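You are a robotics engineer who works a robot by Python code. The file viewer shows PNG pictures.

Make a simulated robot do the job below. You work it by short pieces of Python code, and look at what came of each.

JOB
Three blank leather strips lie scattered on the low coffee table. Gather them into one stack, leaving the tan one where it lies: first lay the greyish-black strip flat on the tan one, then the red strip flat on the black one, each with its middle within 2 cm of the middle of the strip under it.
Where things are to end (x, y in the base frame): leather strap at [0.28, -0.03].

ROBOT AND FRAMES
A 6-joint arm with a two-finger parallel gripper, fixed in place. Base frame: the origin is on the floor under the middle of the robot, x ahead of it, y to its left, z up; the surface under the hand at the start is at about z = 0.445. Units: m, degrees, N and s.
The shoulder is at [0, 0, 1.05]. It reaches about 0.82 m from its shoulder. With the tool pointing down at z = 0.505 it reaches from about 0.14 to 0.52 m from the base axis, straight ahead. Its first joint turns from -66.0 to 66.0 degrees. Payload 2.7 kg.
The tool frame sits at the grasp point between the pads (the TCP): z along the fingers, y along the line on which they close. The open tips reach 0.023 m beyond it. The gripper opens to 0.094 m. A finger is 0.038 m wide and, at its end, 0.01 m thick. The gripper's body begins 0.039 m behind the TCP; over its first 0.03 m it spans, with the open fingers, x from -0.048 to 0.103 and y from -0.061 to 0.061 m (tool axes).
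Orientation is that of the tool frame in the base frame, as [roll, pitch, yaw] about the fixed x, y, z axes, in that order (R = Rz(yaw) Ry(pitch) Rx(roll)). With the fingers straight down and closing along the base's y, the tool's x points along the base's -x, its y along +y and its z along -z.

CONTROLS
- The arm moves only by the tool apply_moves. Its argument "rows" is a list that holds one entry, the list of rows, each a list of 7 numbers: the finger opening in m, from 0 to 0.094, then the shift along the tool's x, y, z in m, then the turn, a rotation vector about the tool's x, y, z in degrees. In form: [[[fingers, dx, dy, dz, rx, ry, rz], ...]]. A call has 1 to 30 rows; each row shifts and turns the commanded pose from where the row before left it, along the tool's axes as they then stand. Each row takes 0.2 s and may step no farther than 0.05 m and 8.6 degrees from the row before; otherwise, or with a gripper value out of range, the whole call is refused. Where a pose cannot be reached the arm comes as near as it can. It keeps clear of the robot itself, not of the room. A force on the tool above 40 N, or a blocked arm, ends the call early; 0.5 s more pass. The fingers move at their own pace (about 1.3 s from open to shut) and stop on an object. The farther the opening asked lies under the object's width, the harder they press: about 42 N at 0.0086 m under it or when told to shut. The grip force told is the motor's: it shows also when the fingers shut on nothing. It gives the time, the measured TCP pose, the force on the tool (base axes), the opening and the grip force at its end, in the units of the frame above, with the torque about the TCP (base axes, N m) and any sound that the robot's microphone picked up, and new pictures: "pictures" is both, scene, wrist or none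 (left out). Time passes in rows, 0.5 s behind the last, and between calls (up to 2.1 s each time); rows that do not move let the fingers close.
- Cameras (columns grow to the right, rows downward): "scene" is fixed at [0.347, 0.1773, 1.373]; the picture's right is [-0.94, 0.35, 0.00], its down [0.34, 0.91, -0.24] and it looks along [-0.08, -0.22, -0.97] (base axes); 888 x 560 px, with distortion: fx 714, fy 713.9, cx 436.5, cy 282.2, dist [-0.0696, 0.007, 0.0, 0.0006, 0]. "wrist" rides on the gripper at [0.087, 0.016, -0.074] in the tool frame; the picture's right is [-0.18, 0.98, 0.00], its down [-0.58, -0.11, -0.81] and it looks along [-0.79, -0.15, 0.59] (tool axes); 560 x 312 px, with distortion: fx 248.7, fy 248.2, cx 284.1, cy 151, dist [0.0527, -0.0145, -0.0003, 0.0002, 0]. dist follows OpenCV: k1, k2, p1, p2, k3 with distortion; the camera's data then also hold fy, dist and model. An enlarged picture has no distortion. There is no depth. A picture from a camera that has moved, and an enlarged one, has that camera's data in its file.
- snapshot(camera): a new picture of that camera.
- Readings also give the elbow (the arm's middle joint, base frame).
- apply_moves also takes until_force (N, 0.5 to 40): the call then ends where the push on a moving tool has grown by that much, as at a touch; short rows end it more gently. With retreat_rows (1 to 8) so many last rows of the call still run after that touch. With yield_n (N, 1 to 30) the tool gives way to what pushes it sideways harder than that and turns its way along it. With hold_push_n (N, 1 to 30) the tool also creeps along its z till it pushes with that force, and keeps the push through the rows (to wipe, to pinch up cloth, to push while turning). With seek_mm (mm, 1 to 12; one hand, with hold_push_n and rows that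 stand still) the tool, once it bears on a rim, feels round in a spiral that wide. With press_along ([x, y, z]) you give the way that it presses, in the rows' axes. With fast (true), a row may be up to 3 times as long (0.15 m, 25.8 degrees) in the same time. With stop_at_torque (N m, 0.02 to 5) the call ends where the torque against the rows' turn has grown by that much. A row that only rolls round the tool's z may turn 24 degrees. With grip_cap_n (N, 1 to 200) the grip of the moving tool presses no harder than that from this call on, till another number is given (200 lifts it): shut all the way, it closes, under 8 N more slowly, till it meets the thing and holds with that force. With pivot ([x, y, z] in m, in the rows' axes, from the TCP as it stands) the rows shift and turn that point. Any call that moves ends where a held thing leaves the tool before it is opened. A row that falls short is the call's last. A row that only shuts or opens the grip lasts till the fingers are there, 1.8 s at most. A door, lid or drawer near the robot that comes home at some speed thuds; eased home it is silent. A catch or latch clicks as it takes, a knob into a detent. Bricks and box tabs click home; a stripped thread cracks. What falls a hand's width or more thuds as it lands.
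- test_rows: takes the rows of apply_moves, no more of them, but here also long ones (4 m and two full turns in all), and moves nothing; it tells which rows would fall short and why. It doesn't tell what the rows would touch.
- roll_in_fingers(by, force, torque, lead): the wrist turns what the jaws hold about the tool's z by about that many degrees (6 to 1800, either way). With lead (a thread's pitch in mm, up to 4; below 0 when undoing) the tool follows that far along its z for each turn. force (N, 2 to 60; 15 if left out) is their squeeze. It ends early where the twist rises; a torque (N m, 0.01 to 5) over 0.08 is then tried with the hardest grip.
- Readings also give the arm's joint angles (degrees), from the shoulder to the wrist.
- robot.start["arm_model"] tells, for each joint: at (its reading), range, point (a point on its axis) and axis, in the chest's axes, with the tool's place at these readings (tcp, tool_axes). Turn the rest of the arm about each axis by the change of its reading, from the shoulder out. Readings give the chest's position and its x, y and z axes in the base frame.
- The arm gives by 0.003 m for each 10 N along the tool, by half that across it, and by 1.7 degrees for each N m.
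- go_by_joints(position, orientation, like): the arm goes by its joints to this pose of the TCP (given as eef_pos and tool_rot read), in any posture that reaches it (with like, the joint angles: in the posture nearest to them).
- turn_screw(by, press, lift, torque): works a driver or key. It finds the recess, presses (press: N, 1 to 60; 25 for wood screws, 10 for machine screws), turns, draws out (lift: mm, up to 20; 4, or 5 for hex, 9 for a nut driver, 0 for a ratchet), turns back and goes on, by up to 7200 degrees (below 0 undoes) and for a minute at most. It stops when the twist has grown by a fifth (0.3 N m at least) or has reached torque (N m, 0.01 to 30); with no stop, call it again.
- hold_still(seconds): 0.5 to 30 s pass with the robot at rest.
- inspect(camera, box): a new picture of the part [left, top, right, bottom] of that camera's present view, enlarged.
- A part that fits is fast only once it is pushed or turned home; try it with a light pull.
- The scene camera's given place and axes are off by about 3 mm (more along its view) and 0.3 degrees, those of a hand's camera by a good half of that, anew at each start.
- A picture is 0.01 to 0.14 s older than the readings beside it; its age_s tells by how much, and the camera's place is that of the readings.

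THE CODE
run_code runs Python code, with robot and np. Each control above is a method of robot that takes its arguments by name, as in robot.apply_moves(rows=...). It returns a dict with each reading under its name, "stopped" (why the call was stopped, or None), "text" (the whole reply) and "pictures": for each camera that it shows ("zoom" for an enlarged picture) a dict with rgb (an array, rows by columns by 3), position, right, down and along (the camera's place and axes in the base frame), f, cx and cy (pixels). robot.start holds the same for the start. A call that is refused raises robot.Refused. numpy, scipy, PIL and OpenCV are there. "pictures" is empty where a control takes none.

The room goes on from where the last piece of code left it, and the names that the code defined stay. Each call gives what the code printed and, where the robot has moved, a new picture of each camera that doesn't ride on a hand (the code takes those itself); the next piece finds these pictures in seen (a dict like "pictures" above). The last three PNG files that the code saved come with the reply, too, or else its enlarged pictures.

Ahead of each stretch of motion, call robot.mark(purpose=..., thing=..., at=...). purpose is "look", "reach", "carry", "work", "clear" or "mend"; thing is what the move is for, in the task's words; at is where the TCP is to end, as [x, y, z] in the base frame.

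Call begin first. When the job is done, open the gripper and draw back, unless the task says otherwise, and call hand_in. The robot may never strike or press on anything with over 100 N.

Request:
begin()

```text
The code runs in /workdir/runs/start0.
time_s: 0.0
eef_pos: [0.3856, 0.2725, 0.63]
tool_rot: [-180.0, 0.0, -180.0]
wrist_force: [0.2, 0.3, 0.3]
moment: [-0.01, -0.03, 0.0]
grip_width: 0.0939
gripper_force: 0.0
joint angles: [-41.2, 78.6, 0.0, 78.5, 0.0, 22.9, 41.2]
elbow: [0.2395, 0.2095, 1.084]
chest position: [-0.0002, -0.0007, 1.0499]
chest axes: [[1.0, -0.0002, 0.0], [0.0002, 1.0, 0.0], [0.0, 0.0, 1.0]]
at 0 s; pictures: scene
```

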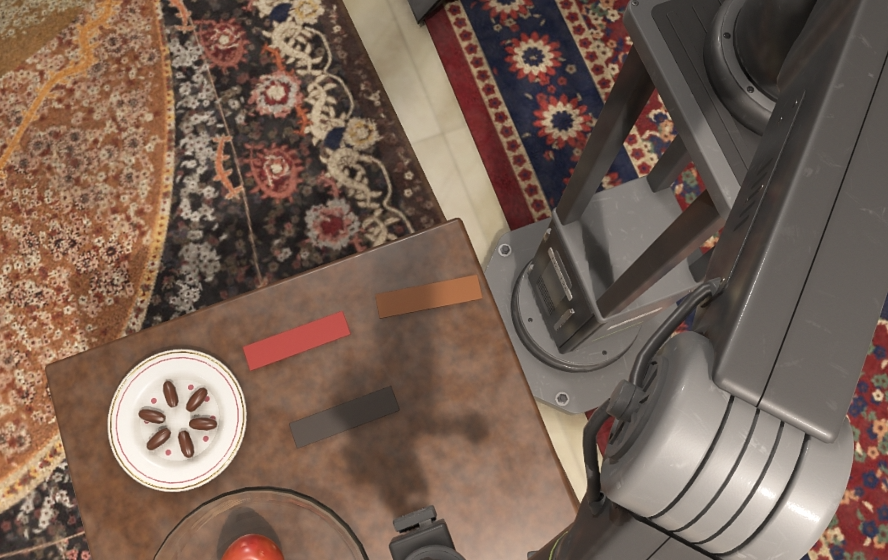

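```python
print({k:(v if k!='pictures' else None) for k,v in robot.start.items()})
p=robot.start['pictures']['scene']
print({k:v for k,v in p.items() if k!='rgb'})
from PIL import Image
Z={}
for n,b in dict(tan=[360,255,500,345],red=[230,295,370,385],black=[275,372,415,462]).items():
    r=robot.inspect(camera='scene',box=b)
    Z[n]=r['pictures']['zoom']
    print({k:v for k,v in Z[n].items() if k!='rgb'},Z[n]['rgb'].shape)
    Image.fromarray(Z[n]['rgb']).save(n+'.png')
```

```text
{'stopped': None, 'text': 'time_s: 0.0\neef_pos: [0.3856, 0.2725, 0.63]\ntool_rot: [-180.0, 0.0, -180.0]\nwrist_force: [0.2, 0.3, 0.3]\nmoment: [-0.01, -0.03, 0.0]\ngrip_width: 0.0939\ngripper_force: 0.0\njoint angles: [-41.2, 78.6, 0.0, 78.5, 0.0, 22.9, 41.2]\nelbow: [0.2395, 0.2095, 1.084]\nchest position: [-0.0002, -0.0007, 1.0499]\nchest axes: [[1.0, -0.0002, 0.0], [0.0002, 1.0, 0.0], [0.0, 0.0, 1.0]]', 'time_s': 0.0, 'eef_pos': [0.3856, 0.2725, 0.63], 'tool_rot': [-180.0, 0.0, -180.0], 'wrist_force': [0.2, 0.3, 0.3], 'moment': [-0.01, -0.03, 0.0], 'grip_width': 0.0939, 'gripper_force': 0.0, 'joint angles': [-41.2, 78.6, 0.0, 78.5, 0.0, 22.9, 41.2], 'elbow': [0.2395, 0.2095, 1.084], 'chest position': [-0.0002, -0.0007, 1.0499], 'chest axes': [[1.0, -0.0002, 0.0], [0.0002, 1.0, 0.0], [0.0, 0.0, 1.0]], 'pictures': None, 'arm_model': {'at': [-41.18, 78.59, 0.0, 78.51, -0.01, 22.9, 41.2], 'range': [[-64.0, 64.0], [-84.0, 118.0], [0.0, 0.0], [2.0, 147.0], [-164.0, 164.0], [-115.0, 115.0], [-172.0, 172.0]], 'point': [[0.0, 0.0, -0.117], [0.0, 0.0, 0.0], [0.0708, 0.062, 0.019], [0.2403, 0.2102, 0.0356], [0.2899, 0.2535, -0.0477], [0.3856, 0.2727, -0.2482], [0.3856, 0.2727, -0.3132]], 'axis': [[0.0, 0.0, -1.0], [-0.6584, 0.7527, 0.0], [0.0, 0.0, 0.0], [-0.6584, 0.7527, 0.0], [0.2929, 0.2562, -0.9212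], [-0.6586, 0.7525, -0.0001], [0.0001, 0.0, -1.0]], 'slides': [False, False, False, False, False, False, False], 'tcp': [0.3856, 0.2727, -0.4202], 'tool_axes': [[-1.0, 0.0002, -0.0001], [0.0002, 1.0, 0.0], [0.0001, 0.0, -1.0]]}}
{'position': array([0.347 , 0.1773, 1.373 ]), 'right': array([-0.9367,  0.3501,  0.    ]), 'down': array([ 0.3399,  0.9093, -0.2401]), 'along': array([-0.0841, -0.2249, -0.9707]), 'f': 714.0, 'cx': 436.5, 'cy': 282.2, 'fy': 713.9, 'dist': array([-0.0696,  0.007 ,  0.    ,  0.0006,  0.    ]), 'model': 'radial', 'age_s': 0.081}
{'position': array([0.347 , 0.1773, 1.373 ]), 'right': array([-0.9367,  0.3501,  0.    ]), 'down': array([ 0.3399,  0.9093, -0.2401]), 'along': array([-0.0841, -0.2249, -0.9707]), 'f': 4451.8, 'cx': 484.4, 'cy': 169.8, 'age_s': 0.081} (562, 888, 3)
{'position': array([0.347 , 0.1773, 1.373 ]), 'right': array([-0.9367,  0.3501,  0.    ]), 'down': array([ 0.3399,  0.9093, -0.2401]), 'along': array([-0.0841, -0.2249, -0.9707]), 'f': 4422.7, 'cx': 1294.8, 'cy': -79.5, 'age_s': 0.081} (562, 888, 3)
{'position': array([0.347 , 0.1773, 1.373 ]), 'right': array([-0.9367,  0.3501,  0.    ]), 'down': array([ 0.3399,  0.9093, -0.2401]), 'along': array([-0.0841, -0.2249, -0.9707]), 'f': 4389.8, 'cx': 1011.0, 'cy': -552.9, 'age_s': 0.081} (562, 888, 3)
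at 0 s; pictures: tan.png, red.png, black.png
```

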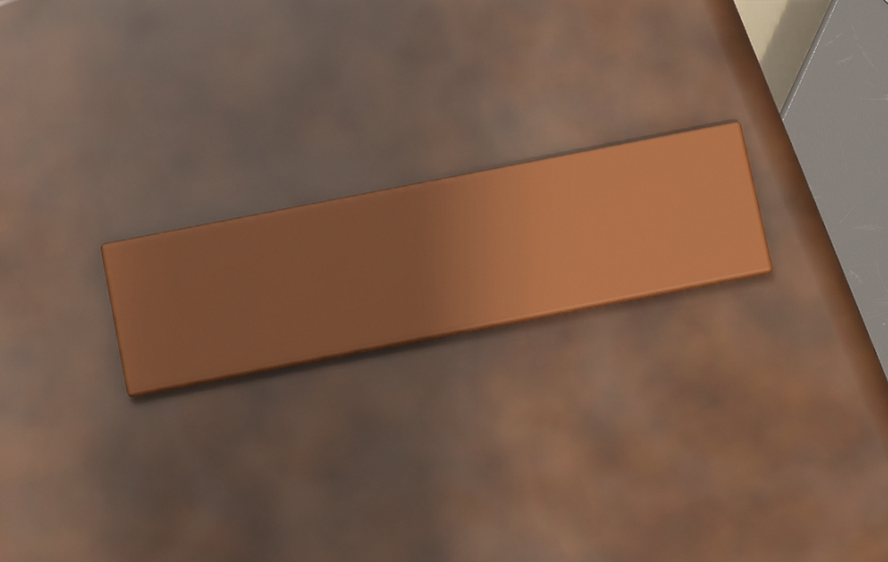

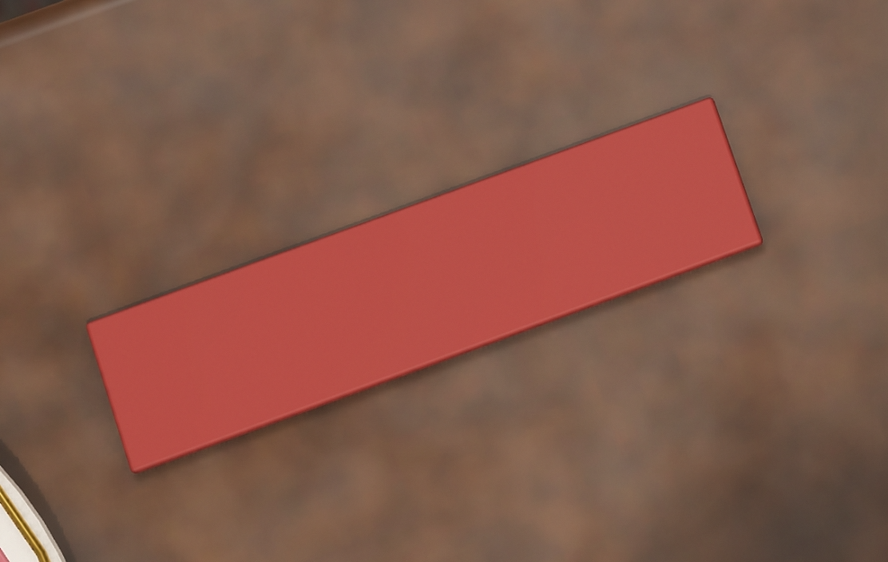

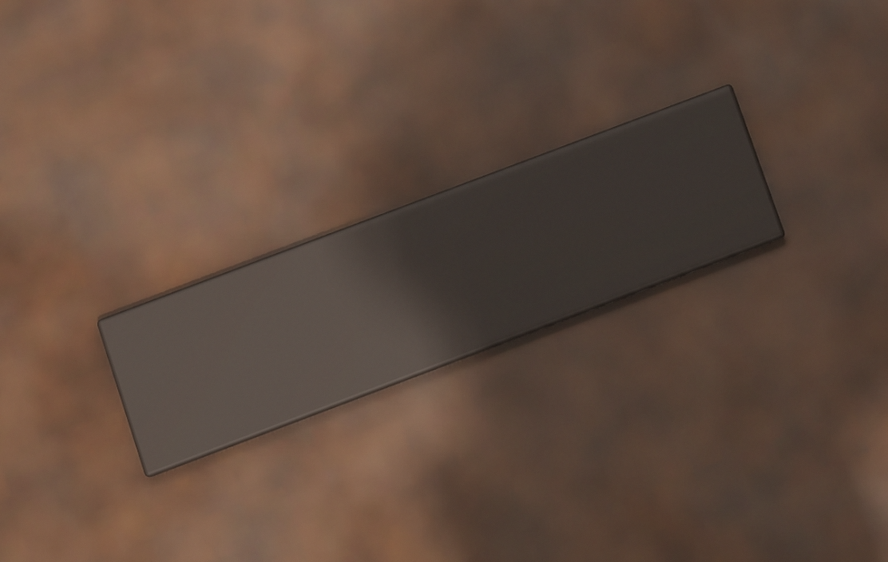

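```python
import cv2
def ray(p,u,v):
    if 'dist' in p and p['dist'] is not None:
        K=np.array([[p['f'],0,p['cx']],[0,p.get('fy',p['f']),p['cy']],[0,0,1]])
        x,y=cv2.undistortPoints(np.array([[[u,v]]],float),K,np.array(p['dist'],float))[0,0]
    else:
        x=(u-p['cx'])/p['f'];y=(v-p['cy'])/p['f']
    return np.array(p['along'])+x*np.array(p['right'])+y*np.array(p['down'])
def bp(p,u,v,z):
    d=ray(p,u,v);o=np.array(p['position']);return o+d*(z-o[2])/d[2]
C=dict(tan=[(101,244),(739,121),(772,271),(129,397)],red=[(87,322),(712,96),(763,242),(134,473)],black=[(97,320),(731,84),(785,236),(147,477)])
def rect(p,cs,z):
    P=np.array([bp(p,u,v,z) for u,v in cs])
    c=P.mean(0);d=(P[0]-P[1]+P[3]-P[2])/2;w=(P[3]-P[0]+P[2]-P[1])/2
    print(np.round(P[:,:2],4).tolist())
    print(' c',c.round(4),'L',np.linalg.norm(d).round(4),'W',np.linalg.norm(w).round(4),'ang',np.degrees(np.arctan2(d[1],d[0])).round(2))
    return c,np.degrees(np.arctan2(d[1],d[0]))
S={}
for n in C:
    print(n);S[n]=rect(Z[n],C[n],0.449)
r=robot.snapshot(camera='wrist');W0=r['pictures']['wrist']
print({k:v for k,v in W0.items() if k!='rgb'})
Image.fromarray(W0['rgb']).resize((1120,624),Image.LANCZOS).save('w.png')
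```

```text
tan
[[0.3491, -0.0501], [0.212, -0.0278], [0.2174, 0.0054], [0.3545, -0.0168]]
 c [ 0.2833 -0.0223  0.449 ] L 0.1389 W 0.0337 ang -9.22
red
[[0.5356, -0.0442], [0.3968, -0.0442], [0.3968, -0.0106], [0.5356, -0.0103]]
 c [ 0.4662 -0.0273  0.449 ] L 0.1388 W 0.0338 ang 0.03
black
[[0.509, 0.0712], [0.3699, 0.0713], [0.37, 0.1048], [0.5089, 0.1049]]
 c [0.4395 0.0881 0.449 ] L 0.139 W 0.0336 ang -0.02
{'position': array([0.2992, 0.2883, 0.7056]), 'right': array([1.842e-01, 9.828e-01, 1.000e-04]), 'down': array([ 0.5799, -0.1087,  0.8075]), 'along': array([ 0.7936, -0.1488, -0.5899]), 'f': 248.7, 'cx': 284.1, 'cy': 151.0, 'fy': 248.2, 'dist': array([ 0.0527, -0.0145, -0.0003,  0.0002,  0.    ]), 'model': 'radial', 'age_s': 0.028}
at 0 s; pictures: w.png
```

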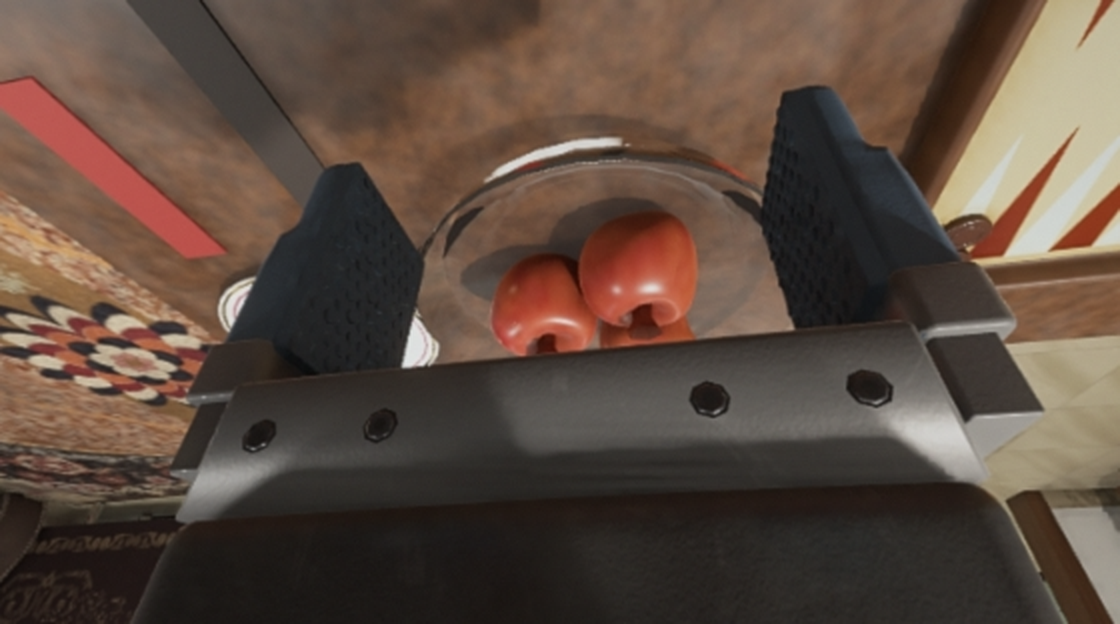

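```python
r=robot.inspect(camera='wrist',box=[0,0,240,140]);ZW=r['pictures']['zoom']
print({k:v for k,v in ZW.items() if k!='rgb'},ZW['rgb'].shape)
def proj(p,P):
    d=np.array(P)-np.array(p['position'])
    A=np.array([p['right'],p['down'],p['along']]).T
    q=np.linalg.solve(A,d)
    if 'dist' in p:
        K=np.array([[p['f'],0,p['cx']],[0,p.get('fy',p['f']),p['cy']],[0,0,1]])
        return cv2.projectPoints(q[None,None],np.zeros(3),np.zeros(3),K,np.array(p['dist'],float))[0][0,0]
    return np.array([p['cx']+p['f']*q[0]/q[2],p['cy']+p['f']*q[1]/q[2]])
im=ZW['rgb'].copy()
for n in C:
    for u,v in C[n]:
        q=proj(ZW,bp(Z[n],u,v,0.449));print(n,q.round(1))
        cv2.circle(im,tuple(int(round(x)) for x in q),2,(0,255,0),-1)
Image.fromarray(im).save('w.png')
p=robot.start['pictures']['scene']
for z in (0.445,0.5,0.55):
    print(z,[bp(p,u,v,z).round(3).tolist() for u,v in [(155,558),(255,487),(320,502),(367,558)]])
print('plate',[bp(p,u,v,0.46).round(3).tolist() for u,v in [(246,415),(235,380),(177,420)]])
print('table',[bp(p,u,v,0.445).round(3).tolist() for u,v in [(460,218),(580,505),(47,367)]])
r=robot.inspect(camera='scene',box=[370,295,420,327]);Image.fromarray(r['pictures']['zoom']['rgb']).save('t2.png')
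```

```text
{'position': array([0.2992, 0.2883, 0.7056]), 'right': array([1.842e-01, 9.828e-01, 1.000e-04]), 'down': array([ 0.5799, -0.1087,  0.8075]), 'along': array([ 0.7936, -0.1488, -0.5899]), 'f': 562.0, 'cx': 636.9, 'cy': 335.4, 'age_s': 0.028} (312, 560, 3)
tan [-116.3    6. ]
tan [-784.3 -636. ]
tan [-644.7 -643.1]
tan [-39.5   4. ]
red [227.  286.3]
red [ 13.2 104.3]
red [69.8 92.5]
red [270.5 280.2]
black [356.4 236. ]
black [167.6   1.2]
black [236.6 -14.5]
black [406.3 228.5]
0.445 [[0.72, 0.171, 0.445], [0.575, 0.132, 0.445], [0.503, 0.177, 0.445], [0.47, 0.261, 0.445]]
0.5 [[0.698, 0.172, 0.5], [0.561, 0.134, 0.5], [0.494, 0.177, 0.5], [0.463, 0.256, 0.5]]
0.55 [[0.678, 0.172, 0.55], [0.549, 0.137, 0.55], [0.485, 0.177, 0.55], [0.456, 0.251, 0.55]]
plate [[0.555, 0.044, 0.46], [0.555, -0.004, 0.46], [0.64, 0.019, 0.46]]
table [[0.205, -0.111, 0.445], [0.199, 0.295, 0.445], [0.793, -0.11, 0.445]]
at 0 s; pictures: w.png, t2.png
```

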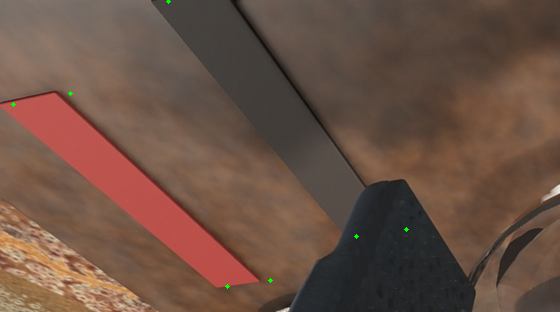

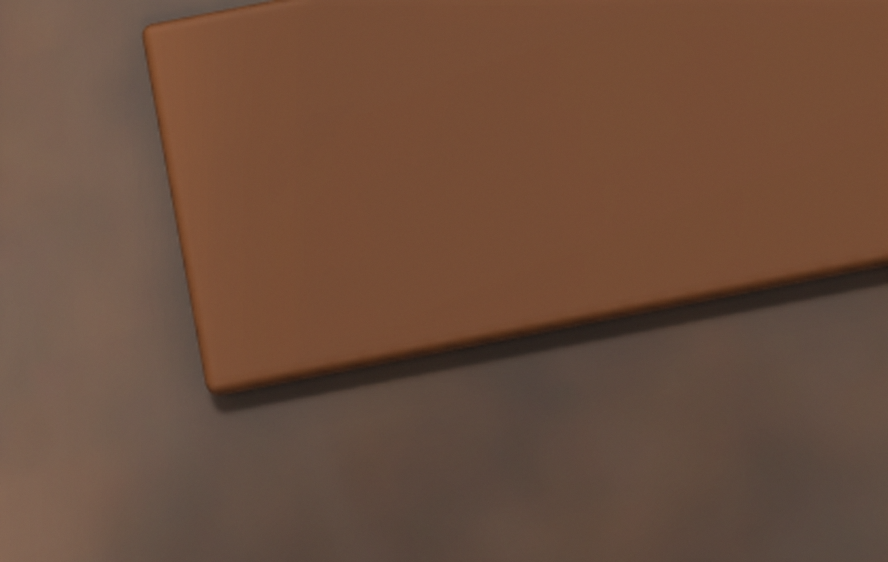

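```python
def tri(obs):
    A=np.zeros((3,3));b=np.zeros(3)
    for p,u,v in obs:
        d=ray(p,u,v);d/=np.linalg.norm(d);M=np.eye(3)-np.outer(d,d);A+=M;b+=M@np.array(p['position'])
    X=np.linalg.solve(A,b)
    res=[np.linalg.norm(np.cross(X-p['position'],ray(p,u,v)/np.linalg.norm(ray(p,u,v)))) for p,u,v in obs]
    return X.round(4),np.round(res,4)
for i,(u,v) in [(0,(219,287)),(3,(260,281)),(2,(56,92))]:
    print(tri([(Z['red'],*C['red'][i]),(ZW,u,v)]),bp(ZW,u,v,0.449).round(4))
for u,v in [(152,3),(342,226),(233,2),(364,186)]: print(bp(ZW,u,v,0.449).round(4))
from scipy.spatial.transform import Rotation as Ro, Slerp
def Rdown(yaw): return Ro.from_euler('z',yaw,degrees=True)*Ro.from_matrix(np.diag([-1.,1,-1]))
cur=dict(p=np.array(robot.start['eef_pos']),R=Rdown(0),g=0.094)
def mkrows(poses,st=None):
    st=st or cur
    p,R=st['p'],st['R'];rows=[]
    for g,q,Q in poses:
        rows.append([float(g),*map(float,R.inv().apply(q-p)),*map(float,(R.inv()*Q).as_rotvec(degrees=True))]);p,R=q,Q
    return rows
T=[(0.06,np.array(a),Rdown(y)) for a,y in [((0.439,0.082,0.52),0),((0.439,0.082,0.467),0),((0.439,0.082,0.52),0),((0.283,-0.029,0.52),-9.2),((0.283,-0.029,0.47),-9.2),((0.283,-0.029,0.52),-9.2),((0.466,-0.034,0.52),0),((0.466,-0.034,0.467),0)]]
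print(robot.test_rows(rows=[mkrows(T)])['text'])
```

```text
(array([ 0.5333, -0.0443,  0.4528]), array([0.0018, 0.0018])) [ 0.5352 -0.0503  0.449 ]
(array([ 0.5325, -0.0107,  0.4539]), array([0.0025, 0.0025])) [ 0.535  -0.0179  0.449 ]
(array([ 0.3949, -0.01  ,  0.4543]), array([0.0017, 0.0017])) [ 0.3953 -0.0169  0.449 ]
[0.3693 0.0642 0.449 ]
[0.4998 0.0673 0.449 ]
[0.3753 0.0985 0.449 ]
[0.4746 0.0979 0.449 ]
every row is in reach
at 0 s; pictures: scene
```

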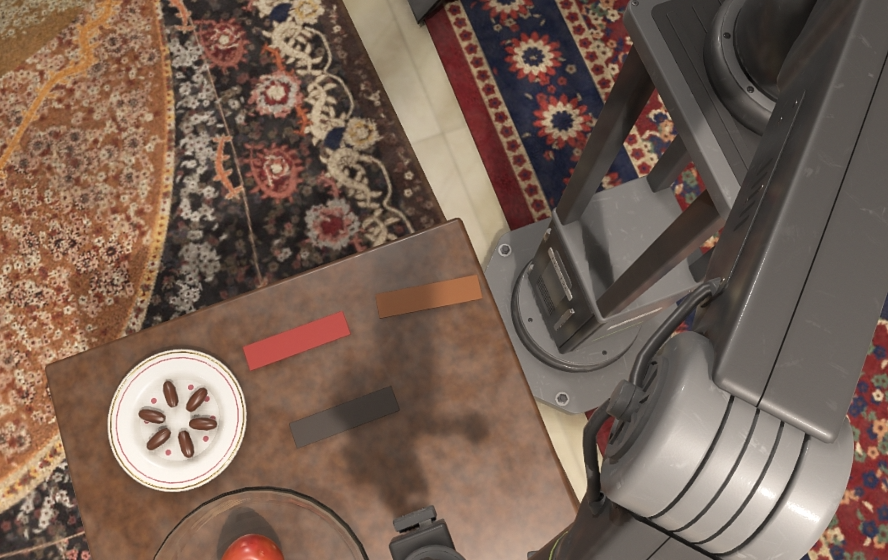

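```python
def show(r):
    print({k:r.get(k) for k in ['time_s','eef_pos','tool_rot','wrist_force','moment','grip_width','gripper_force','stopped']})
def ease(t): return 0.5-0.5*np.cos(np.pi*t)
def line(p1,R1,g1,n,st=None,e=ease):
    st=st or cur
    sl=Slerp([0,1],Ro.concatenate([st['R'],R1]));out=[]
    for i in range(1,n+1):
        s=float(np.clip(e(i/n),0,1));out.append((g1,st['p']+(np.array(p1)-st['p'])*s,sl(s)))
    return out
def run(poses,**kw):
    r=robot.apply_moves(rows=[mkrows(poses)],**kw);show(r)
    cur['g']=poses[-1][0]
    if r['stopped']:
        print(r['text'])
        cur['p']=np.array(r['eef_pos']);cur['R']=Ro.from_euler('xyz',r['tool_rot'],degrees=True)
    else:
        cur['p']=poses[-1][1];cur['R']=poses[-1][2]
    return r
def savew(r,name='w.png'):
    p=r['pictures']['wrist'];Image.fromarray(p['rgb']).resize((1120,624),Image.LANCZOS).save(name);return p
robot.mark(purpose='reach',thing='greyish-black leather strip',at=[0.439,0.083,0.469])
r=run(line([0.439,0.083,0.515],Rdown(0),0.06,10),pictures='wrist')
W1=savew(robot.snapshot(camera='wrist'))
print({k:v for k,v in W1.items() if k!='rgb'})
```

```text
{'time_s': 2.5, 'eef_pos': [0.4378, 0.0815, 0.5156], 'tool_rot': [-180.0, 0.0, -180.0], 'wrist_force': [-0.1, -0.2, -0.4], 'moment': [0.02, 0.02, 0.0], 'grip_width': 0.0601, 'gripper_force': 0.0, 'stopped': None}
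{'position': array([0.3514, 0.0966, 0.5892]), 'right': array([ 1.836e-01,  9.830e-01, -1.000e-04]), 'down': array([ 0.5823, -0.1087,  0.8056]), 'along': array([ 0.7919, -0.1479, -0.5924]), 'f': 248.7, 'cx': 284.1, 'cy': 151.0, 'fy': 248.2, 'dist': array([ 0.0527, -0.0145, -0.0003,  0.0002,  0.    ]), 'model': 'radial', 'age_s': 0.026}
at 2 s; pictures: scene, w.png
```

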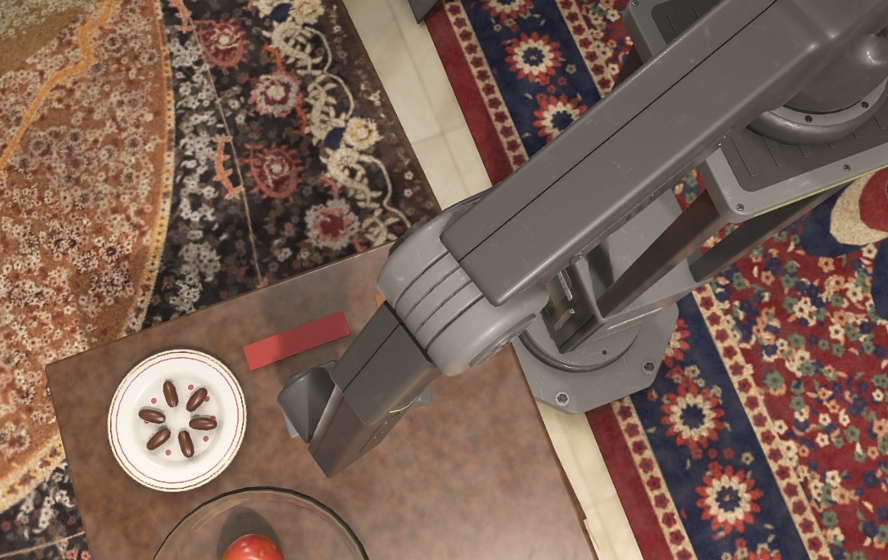

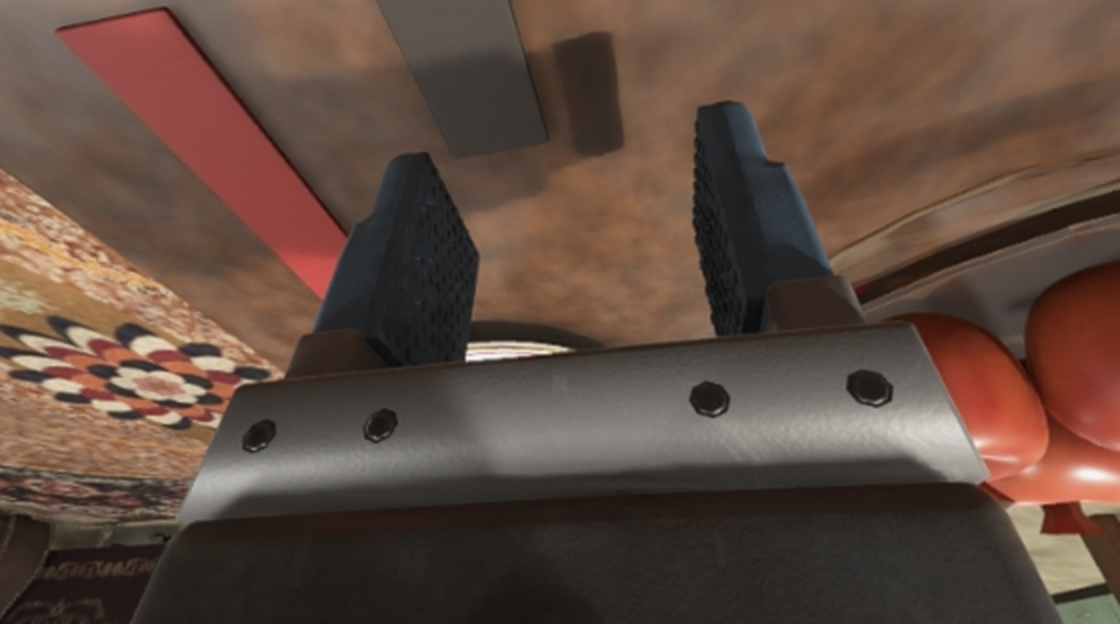

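```python
h=lambda u,v:((u+0.5)/2-0.5,(v+0.5)/2-0.5)
for z in (0.445,0.449,0.453):
    print(z,[bp(W1,*h(u,v),z)[:2].round(4).tolist() for u,v in [(453,158),(547,141),(378,1),(510,1),(56,32),(165,8)]])
print(tri([(W1,*h(165,8)),(ZW,56,92)]))
print(tri([(W1,*h(165,8)),(Z['red'],*C['red'][2])]))
r=robot.inspect(camera='wrist',box=[170,0,330,90]);ZW1=r['pictures']['zoom'];Image.fromarray(ZW1['rgb']).save('a.png')
r=robot.inspect(camera='wrist',box=[15,0,125,62]);ZW2=r['pictures']['zoom'];Image.fromarray(ZW2['rgb']).save('b.png')
for y in (-0.03,0.03): print(proj(W1,np.array([0.4378,0.0815+y,0.5156-0.023]))*2)
```

```text
0.445 [[0.453, 0.0366], [0.4521, 0.0703], [0.4022, 0.0357], [0.4083, 0.0701], [0.395, -0.0547], [0.3945, -0.0205]]
0.449 [[0.4501, 0.0382], [0.4493, 0.0711], [0.4008, 0.0374], [0.4067, 0.0708], [0.3938, -0.0505], [0.3933, -0.0173]]
0.453 [[0.4473, 0.0399], [0.4465, 0.0718], [0.3994, 0.0391], [0.4051, 0.0716], [0.3926, -0.0463], [0.3922, -0.014]]
(array([ 0.3946, -0.0178,  0.4482]), array([0.001, 0.001]))
(array([ 0.3937, -0.0101,  0.4564]), array([0.0029, 0.0029]))
[460.7750988  216.85465669]
[691.90615848 184.13055446]
at 2 s; pictures: a.png, b.png
```

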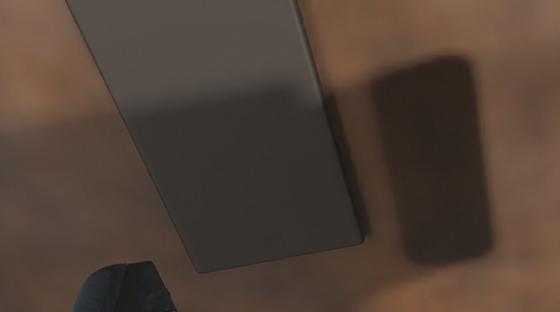

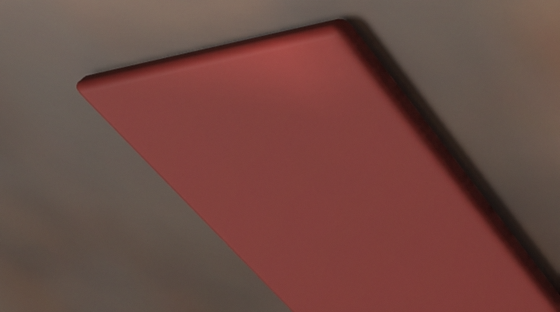

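```python
r=robot.inspect(camera='scene',box=[250,320,490,472]);Zs=r['pictures']['zoom']
im=Zs['rgb'].copy()
for u,v in C['black']:
    q=proj(Zs,bp(Z['black'],u,v,0.449));cv2.circle(im,tuple(int(round(x)) for x in q),3,(0,255,0),-1)
for P in [(0.451,0.045),(0.451,0.078),(0.312,0.044),(0.312,0.077)]:
    q=proj(Zs,[*P,0.449]);cv2.circle(im,tuple(int(round(x)) for x in q),3,(255,255,0),-1)
Image.fromarray(im).save('a.png')
r=robot.snapshot(camera='wrist');print(r['text']);W1b=savew(r)
```

```text
taken
at 2 s; pictures: a.png, w.png
```

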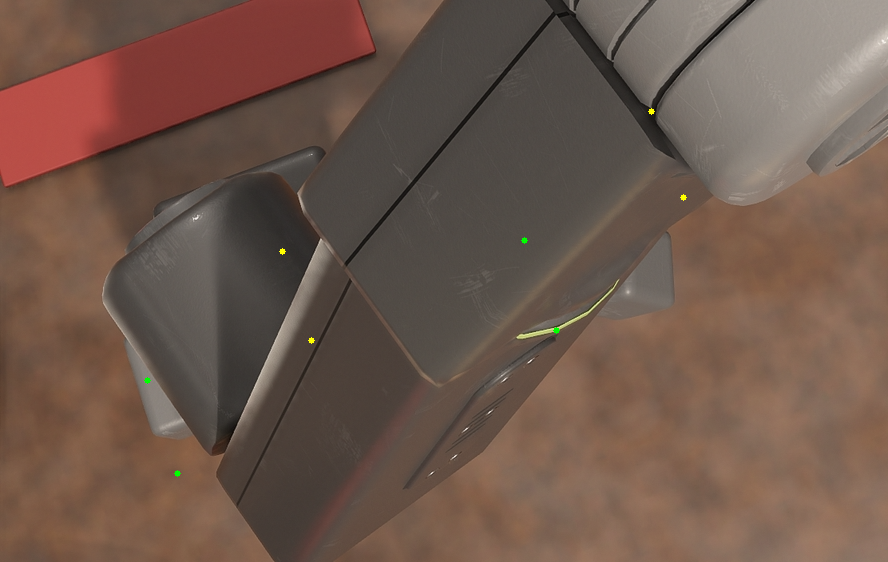

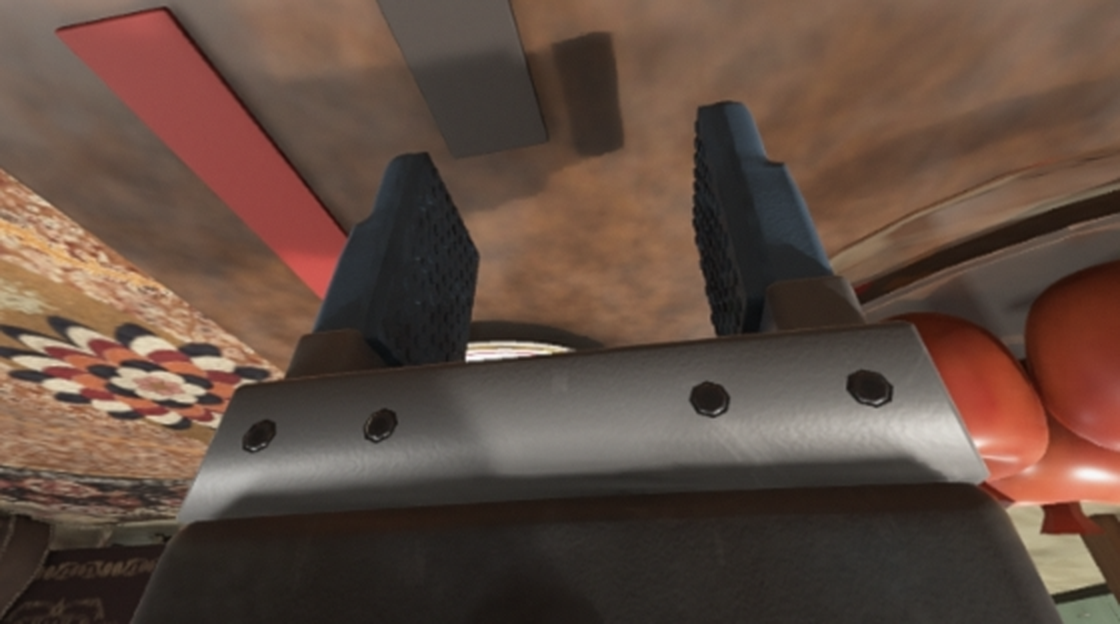

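```python
for u,v in [(197,273),(364,242),(66,1),(297,1)]: print(bp(ZW1,u,v,0.4485).round(4))
robot.mark(purpose='reach',thing='greyish-black leather strip',at=[0.381,0.054,0.469])
r=run(line([0.381,0.054,0.487],Rdown(0.7),0.06,6),pictures='wrist')
W2=savew(robot.snapshot(camera='wrist'))
im=cv2.resize(W2['rgb'],(1120,624),interpolation=cv2.INTER_CUBIC)
for u,v in [(197,273),(364,242),(66,1),(297,1)]:
    q=proj(W2,bp(ZW1,u,v,0.4485))*2+0.5;cv2.circle(im,tuple(int(round(x)) for x in q),3,(0,255,0),-1)
Image.fromarray(im).save('w.png')
```

```text
[0.4511 0.0382 0.4485]
[0.4501 0.0716 0.4485]
[0.4007 0.0369 0.4485]
[0.407  0.0708 0.4485]
{'time_s': 4.0, 'eef_pos': [0.3786, 0.0545, 0.4876], 'tool_rot': [180.0, 0.1, -179.4], 'wrist_force': [0.0, 0.6, -0.5], 'moment': [0.02, 0.02, 0.04], 'grip_width': 0.0601, 'gripper_force': 0.1, 'stopped': None}
at 4 s; pictures: scene, w.png
```

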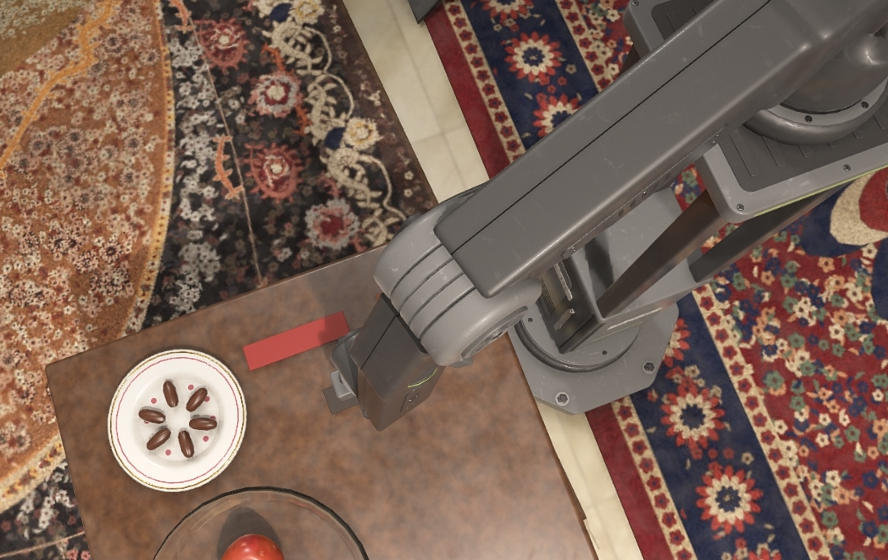

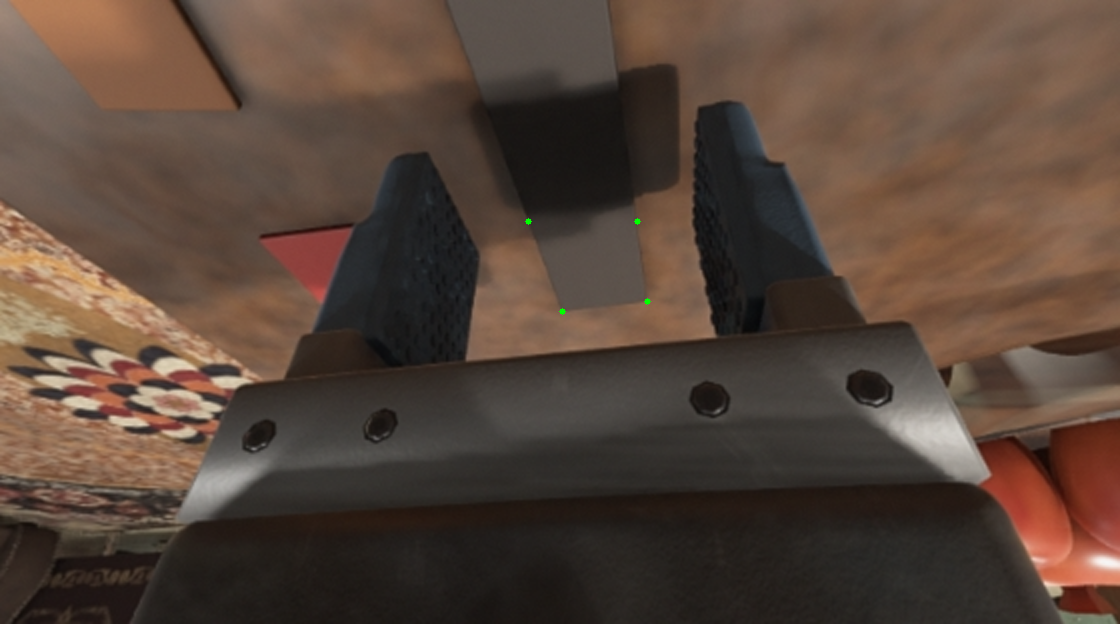

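```python
print('tan',[bp(W2,*h(u,v),0.4485)[:2].round(4).tolist() for u,v in [(101,108),(239,109),(13,1),(172,1)]])
print('black',[bp(W2,*h(u,v),0.4485)[:2].round(4).tolist() for u,v in [(562,311),(647,301),(447,1),(608,1)]])
print('red',bp(W2,*h(260,238),0.4485))
print(tri([(W2,*h(260,238)),(ZW2,77,87)]),tri([(W2,*h(562,311)),(ZW1,197,273)]))
P=line([0.382,0.054,0.473],Rdown(0.7),0.06,3,e=lambda t:t)
for z in np.arange(0.4715,0.4634,-0.001): P.append((0.06,np.array([0.382,0.054,z]),Rdown(0.7)))
r=run(P,until_force=2.5,pictures='wrist');savew(r)
```

```text
tan [[0.3456, -0.0572], [0.3511, -0.0245], [0.3218, -0.0525], [0.3269, -0.0205]]
black [[0.4511, 0.0382], [0.4503, 0.0717], [0.336, 0.0356], [0.3418, 0.0688]]
red [ 0.39333924 -0.05026256  0.4485    ]
(array([ 0.3942, -0.0515,  0.4478]), array([0.0004, 0.0004])) (array([0.451 , 0.0382, 0.4486]), array([0., 0.]))
{'time_s': 6.3, 'eef_pos': [0.3825, 0.0551, 0.468], 'tool_rot': [180.0, 0.1, -179.4], 'wrist_force': [0.0, -0.4, 1.0], 'moment': [-0.01, 0.02, 0.01], 'grip_width': 0.0601, 'gripper_force': 0.1, 'stopped': "stopped in row 9: the force on the tool changed by as much as was asked; the commanded pose now lies on the row's line, as far along as the tool got"}
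time_s: 6.3
eef_pos: [0.3825, 0.0551, 0.468]
tool_rot: [180.0, 0.1, -179.4]
wrist_force: [0.0, -0.4, 1.0]
moment: [-0.01, 0.02, 0.01]
grip_width: 0.0601
gripper_force: 0.1
joint angles: [-15.3, 102.8, 0.0, 68.4, 0.0, 8.9, 14.8]
elbow: [0.2956, 0.0789, 0.9503]
joints allow a turn about the tool's z of: [160.0, -190.0]
chest position: [-0.0002, -0.0007, 1.0499]
chest axes: [[1.0, 0.0, 0.0], [0.0, 1.0, 0.0], [0.0, 0.0, 1.0]]
stopped in row 9: the force on the tool changed by as much as was asked; the commanded pose now lies on the row's line, as far along as the tool got
at 6 s; pictures: scene, w.png
```

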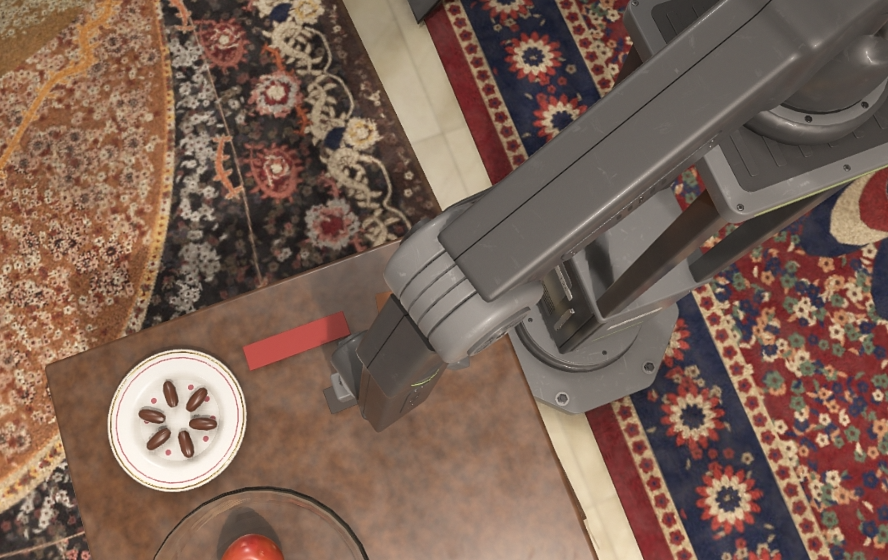

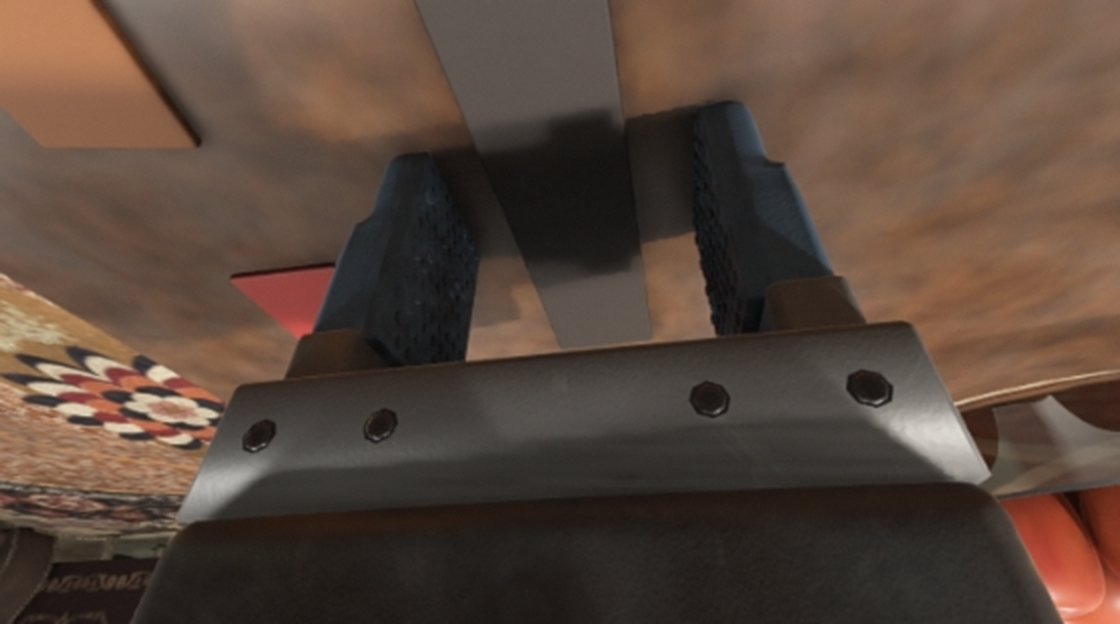

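```python
cur['p']=np.array([0.382,0.054,0.468]);cur['R']=Rdown(0.7)
q=np.array([0.382,0.053,0.4683])
r=run([(0.0,q,Rdown(1.4))]*5,grip_cap_n=15,pictures='wrist');W3=savew(r)
```

```text
{'time_s': 7.8, 'eef_pos': [0.3816, 0.0542, 0.4692], 'tool_rot': [-179.9, 0.0, -178.4], 'wrist_force': [0.5, -0.2, 0.8], 'moment': [0.0, -0.01, -0.01], 'grip_width': 0.0417, 'gripper_force': 0.0, 'stopped': None}
at 8 s; pictures: scene, w.png
```

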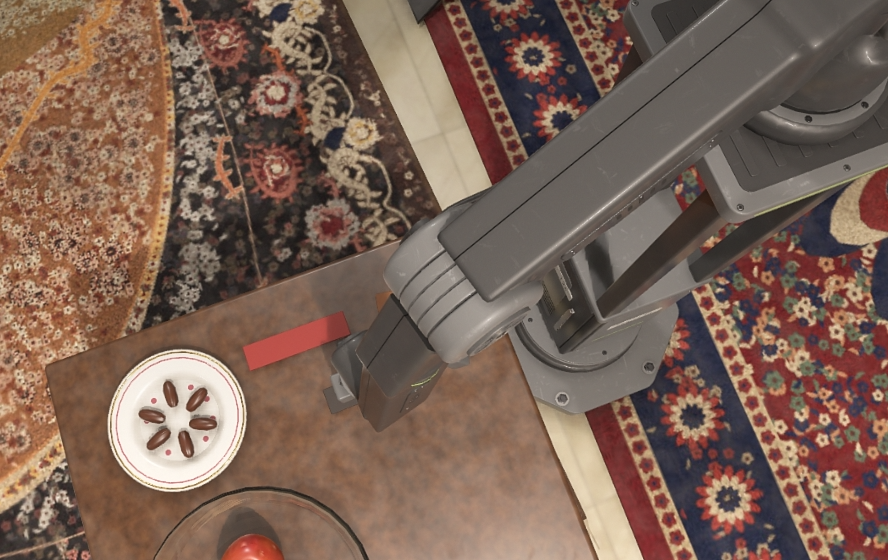

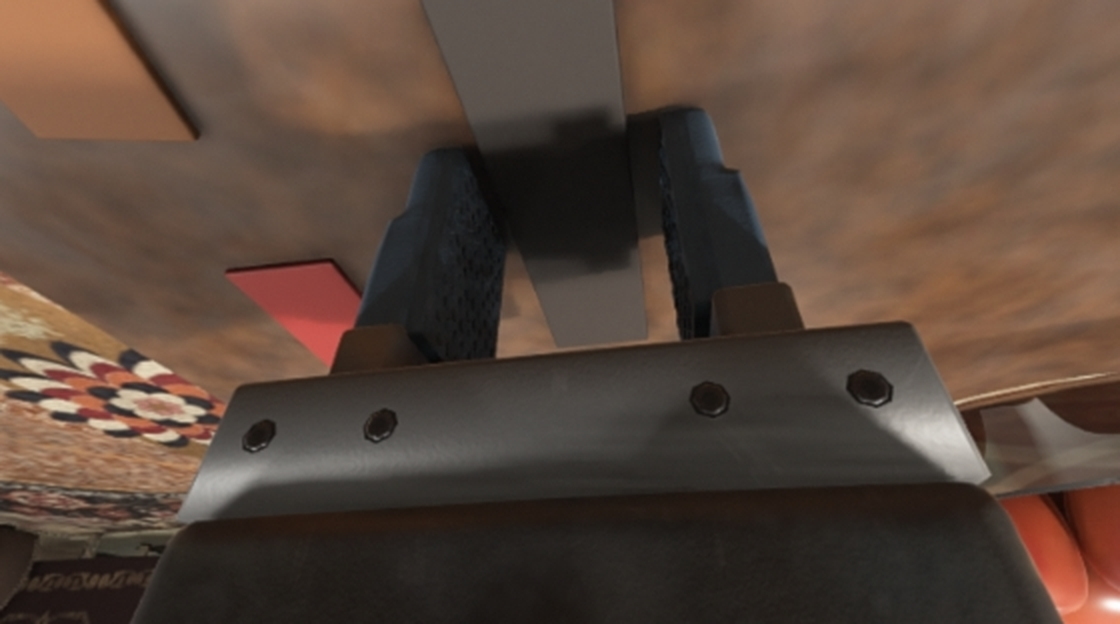

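```python
r=run([(0.0,cur['p'],cur['R'])],pictures='wrist');W3=savew(r)
```

```text
{'time_s': 9.1, 'eef_pos': [0.3816, 0.0542, 0.4692], 'tool_rot': [-179.9, 0.0, -178.4], 'wrist_force': [-0.5, 0.0, -0.1], 'moment': [0.0, -0.02, -0.02], 'grip_width': 0.0335, 'gripper_force': 12.2, 'stopped': None}
at 9 s; pictures: scene, w.png
```

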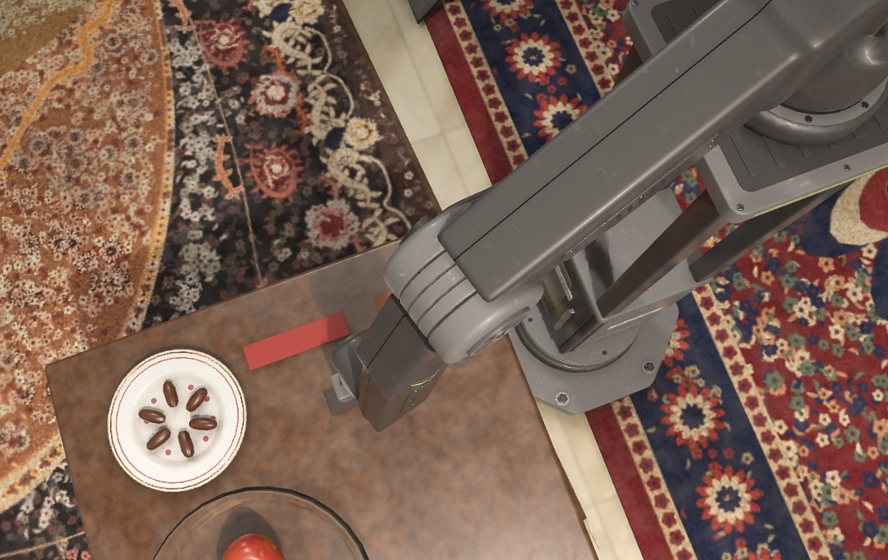

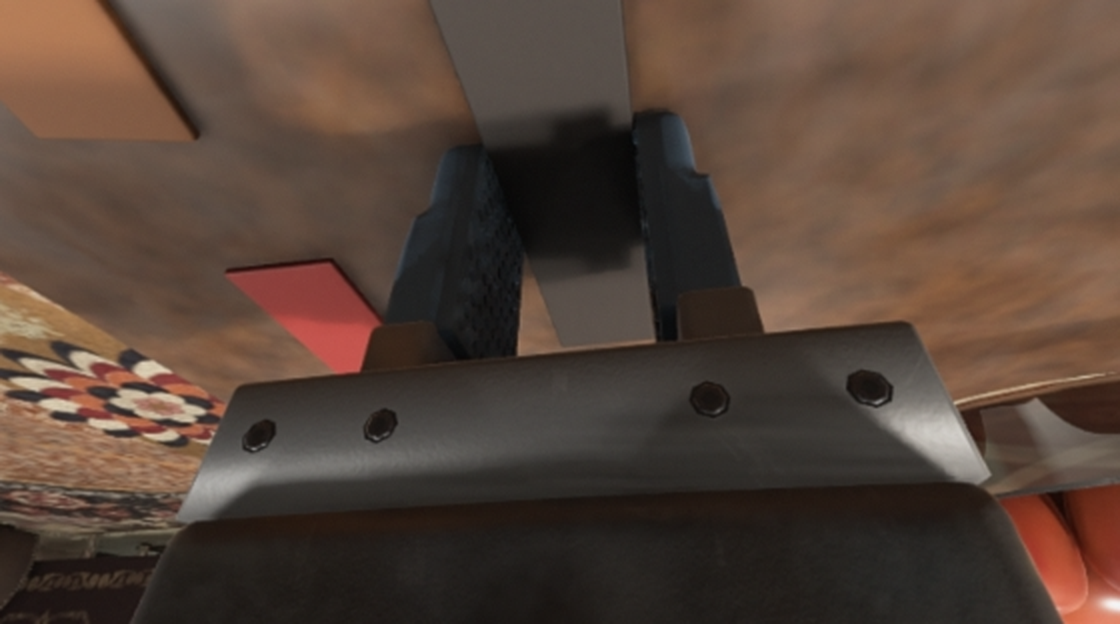

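```python
def arc(p1,R1,g1,n,zc,st=None):
    st=st or cur
    p0=st['p'];p1=np.array(p1,float)
    a=np.array([p0[0],p0[1],zc]);b=np.array([p1[0],p1[1],zc])
    sl=Slerp([0,1],Ro.concatenate([st['R'],R1]));out=[]
    for i in range(1,n+1):
        t=0.5*ease(i/n)+0.5*i/n
        q=(1-t)**3*p0+3*(1-t)**2*t*a+3*(1-t)*t*t*b+t**3*p1
        out.append((g1,q,sl(float(np.clip(3*(1-t)*t*t+t**3,0,1)))))
    return out
robot.mark(purpose='carry',thing='greyish-black leather strip',at=[0.280,-0.030,0.4725])
r=run(arc([0.2805,-0.0298,0.485],Rdown(-9.3),0.0,11,0.525),pictures='wrist')
W4=robot.snapshot(camera='wrist')['pictures']['wrist']
def corners(c,ang,z,L=0.139,W=0.0336):
    d=np.array([np.cos(np.radians(ang)),np.sin(np.radians(ang)),0]);n=np.array([-d[1],d[0],0]);c=np.array([c[0],c[1],z])
    return [c+a*d*L/2+b*n*W/2 for a,b in [(1,-1),(-1,-1),(-1,1),(1,1)]]
im=cv2.resize(W4['rgb'],(1120,624),interpolation=cv2.INTER_CUBIC)
for P in corners([0.2798,-0.0297],-9.3,0.4485):
    q=proj(W4,P)*2+0.5
    if abs(q).max()<2000: cv2.circle(im,tuple(int(round(x)) for x in q),3,(0,255,0),-1)
Image.fromarray(im).save('w.png')
```

```text
{'time_s': 11.7, 'eef_pos': [0.2817, -0.0306, 0.4834], 'tool_rot': [-180.0, 0.0, 170.9], 'wrist_force': [1.3, 0.3, 0.8], 'moment': [0.02, 0.05, -0.03], 'grip_width': 0.0335, 'gripper_force': 12.3, 'stopped': None}
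at 12 s; pictures: scene, w.png
```

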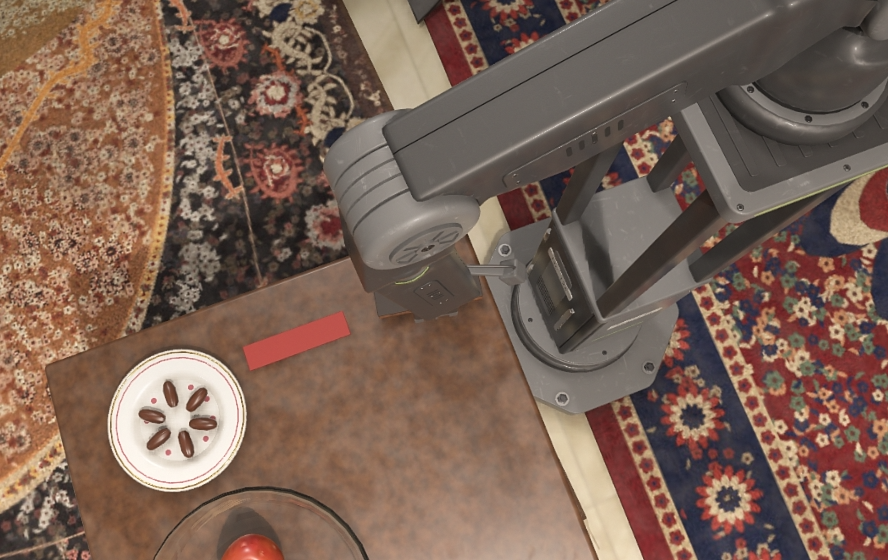

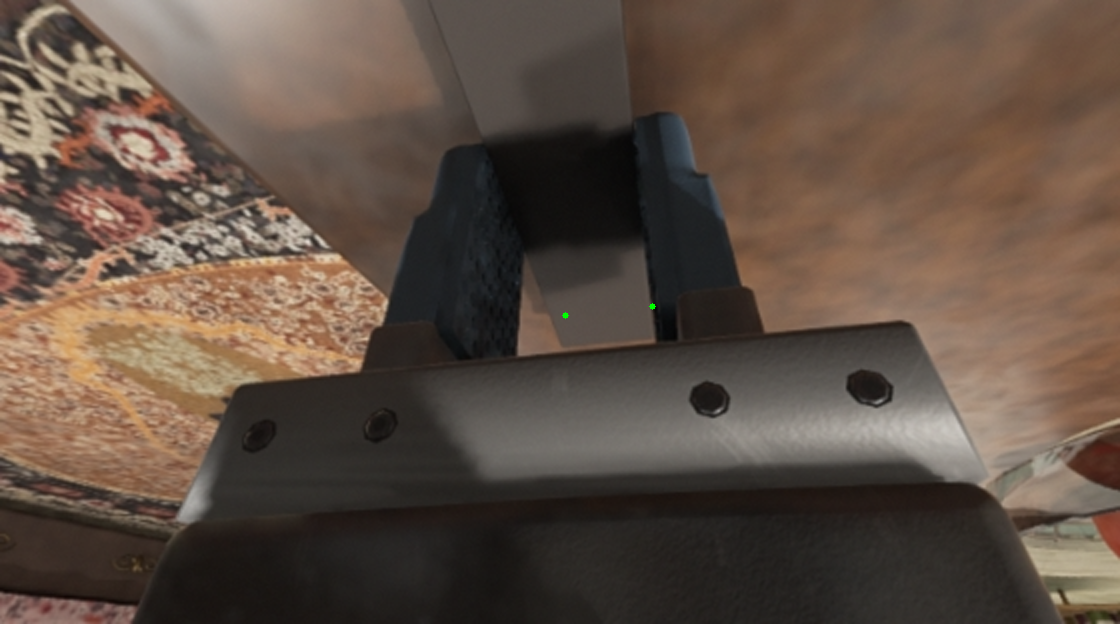

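```python
r=robot.inspect(camera='scene',box=[360,255,500,345]);Zs=r['pictures']['zoom']
im=Zs['rgb'].copy()
for u,v in C['tan']: cv2.circle(im,(u,v),3,(0,255,0),-1)
Image.fromarray(im).save('a.png')
```

```text
at 12 s; pictures: a.png
```

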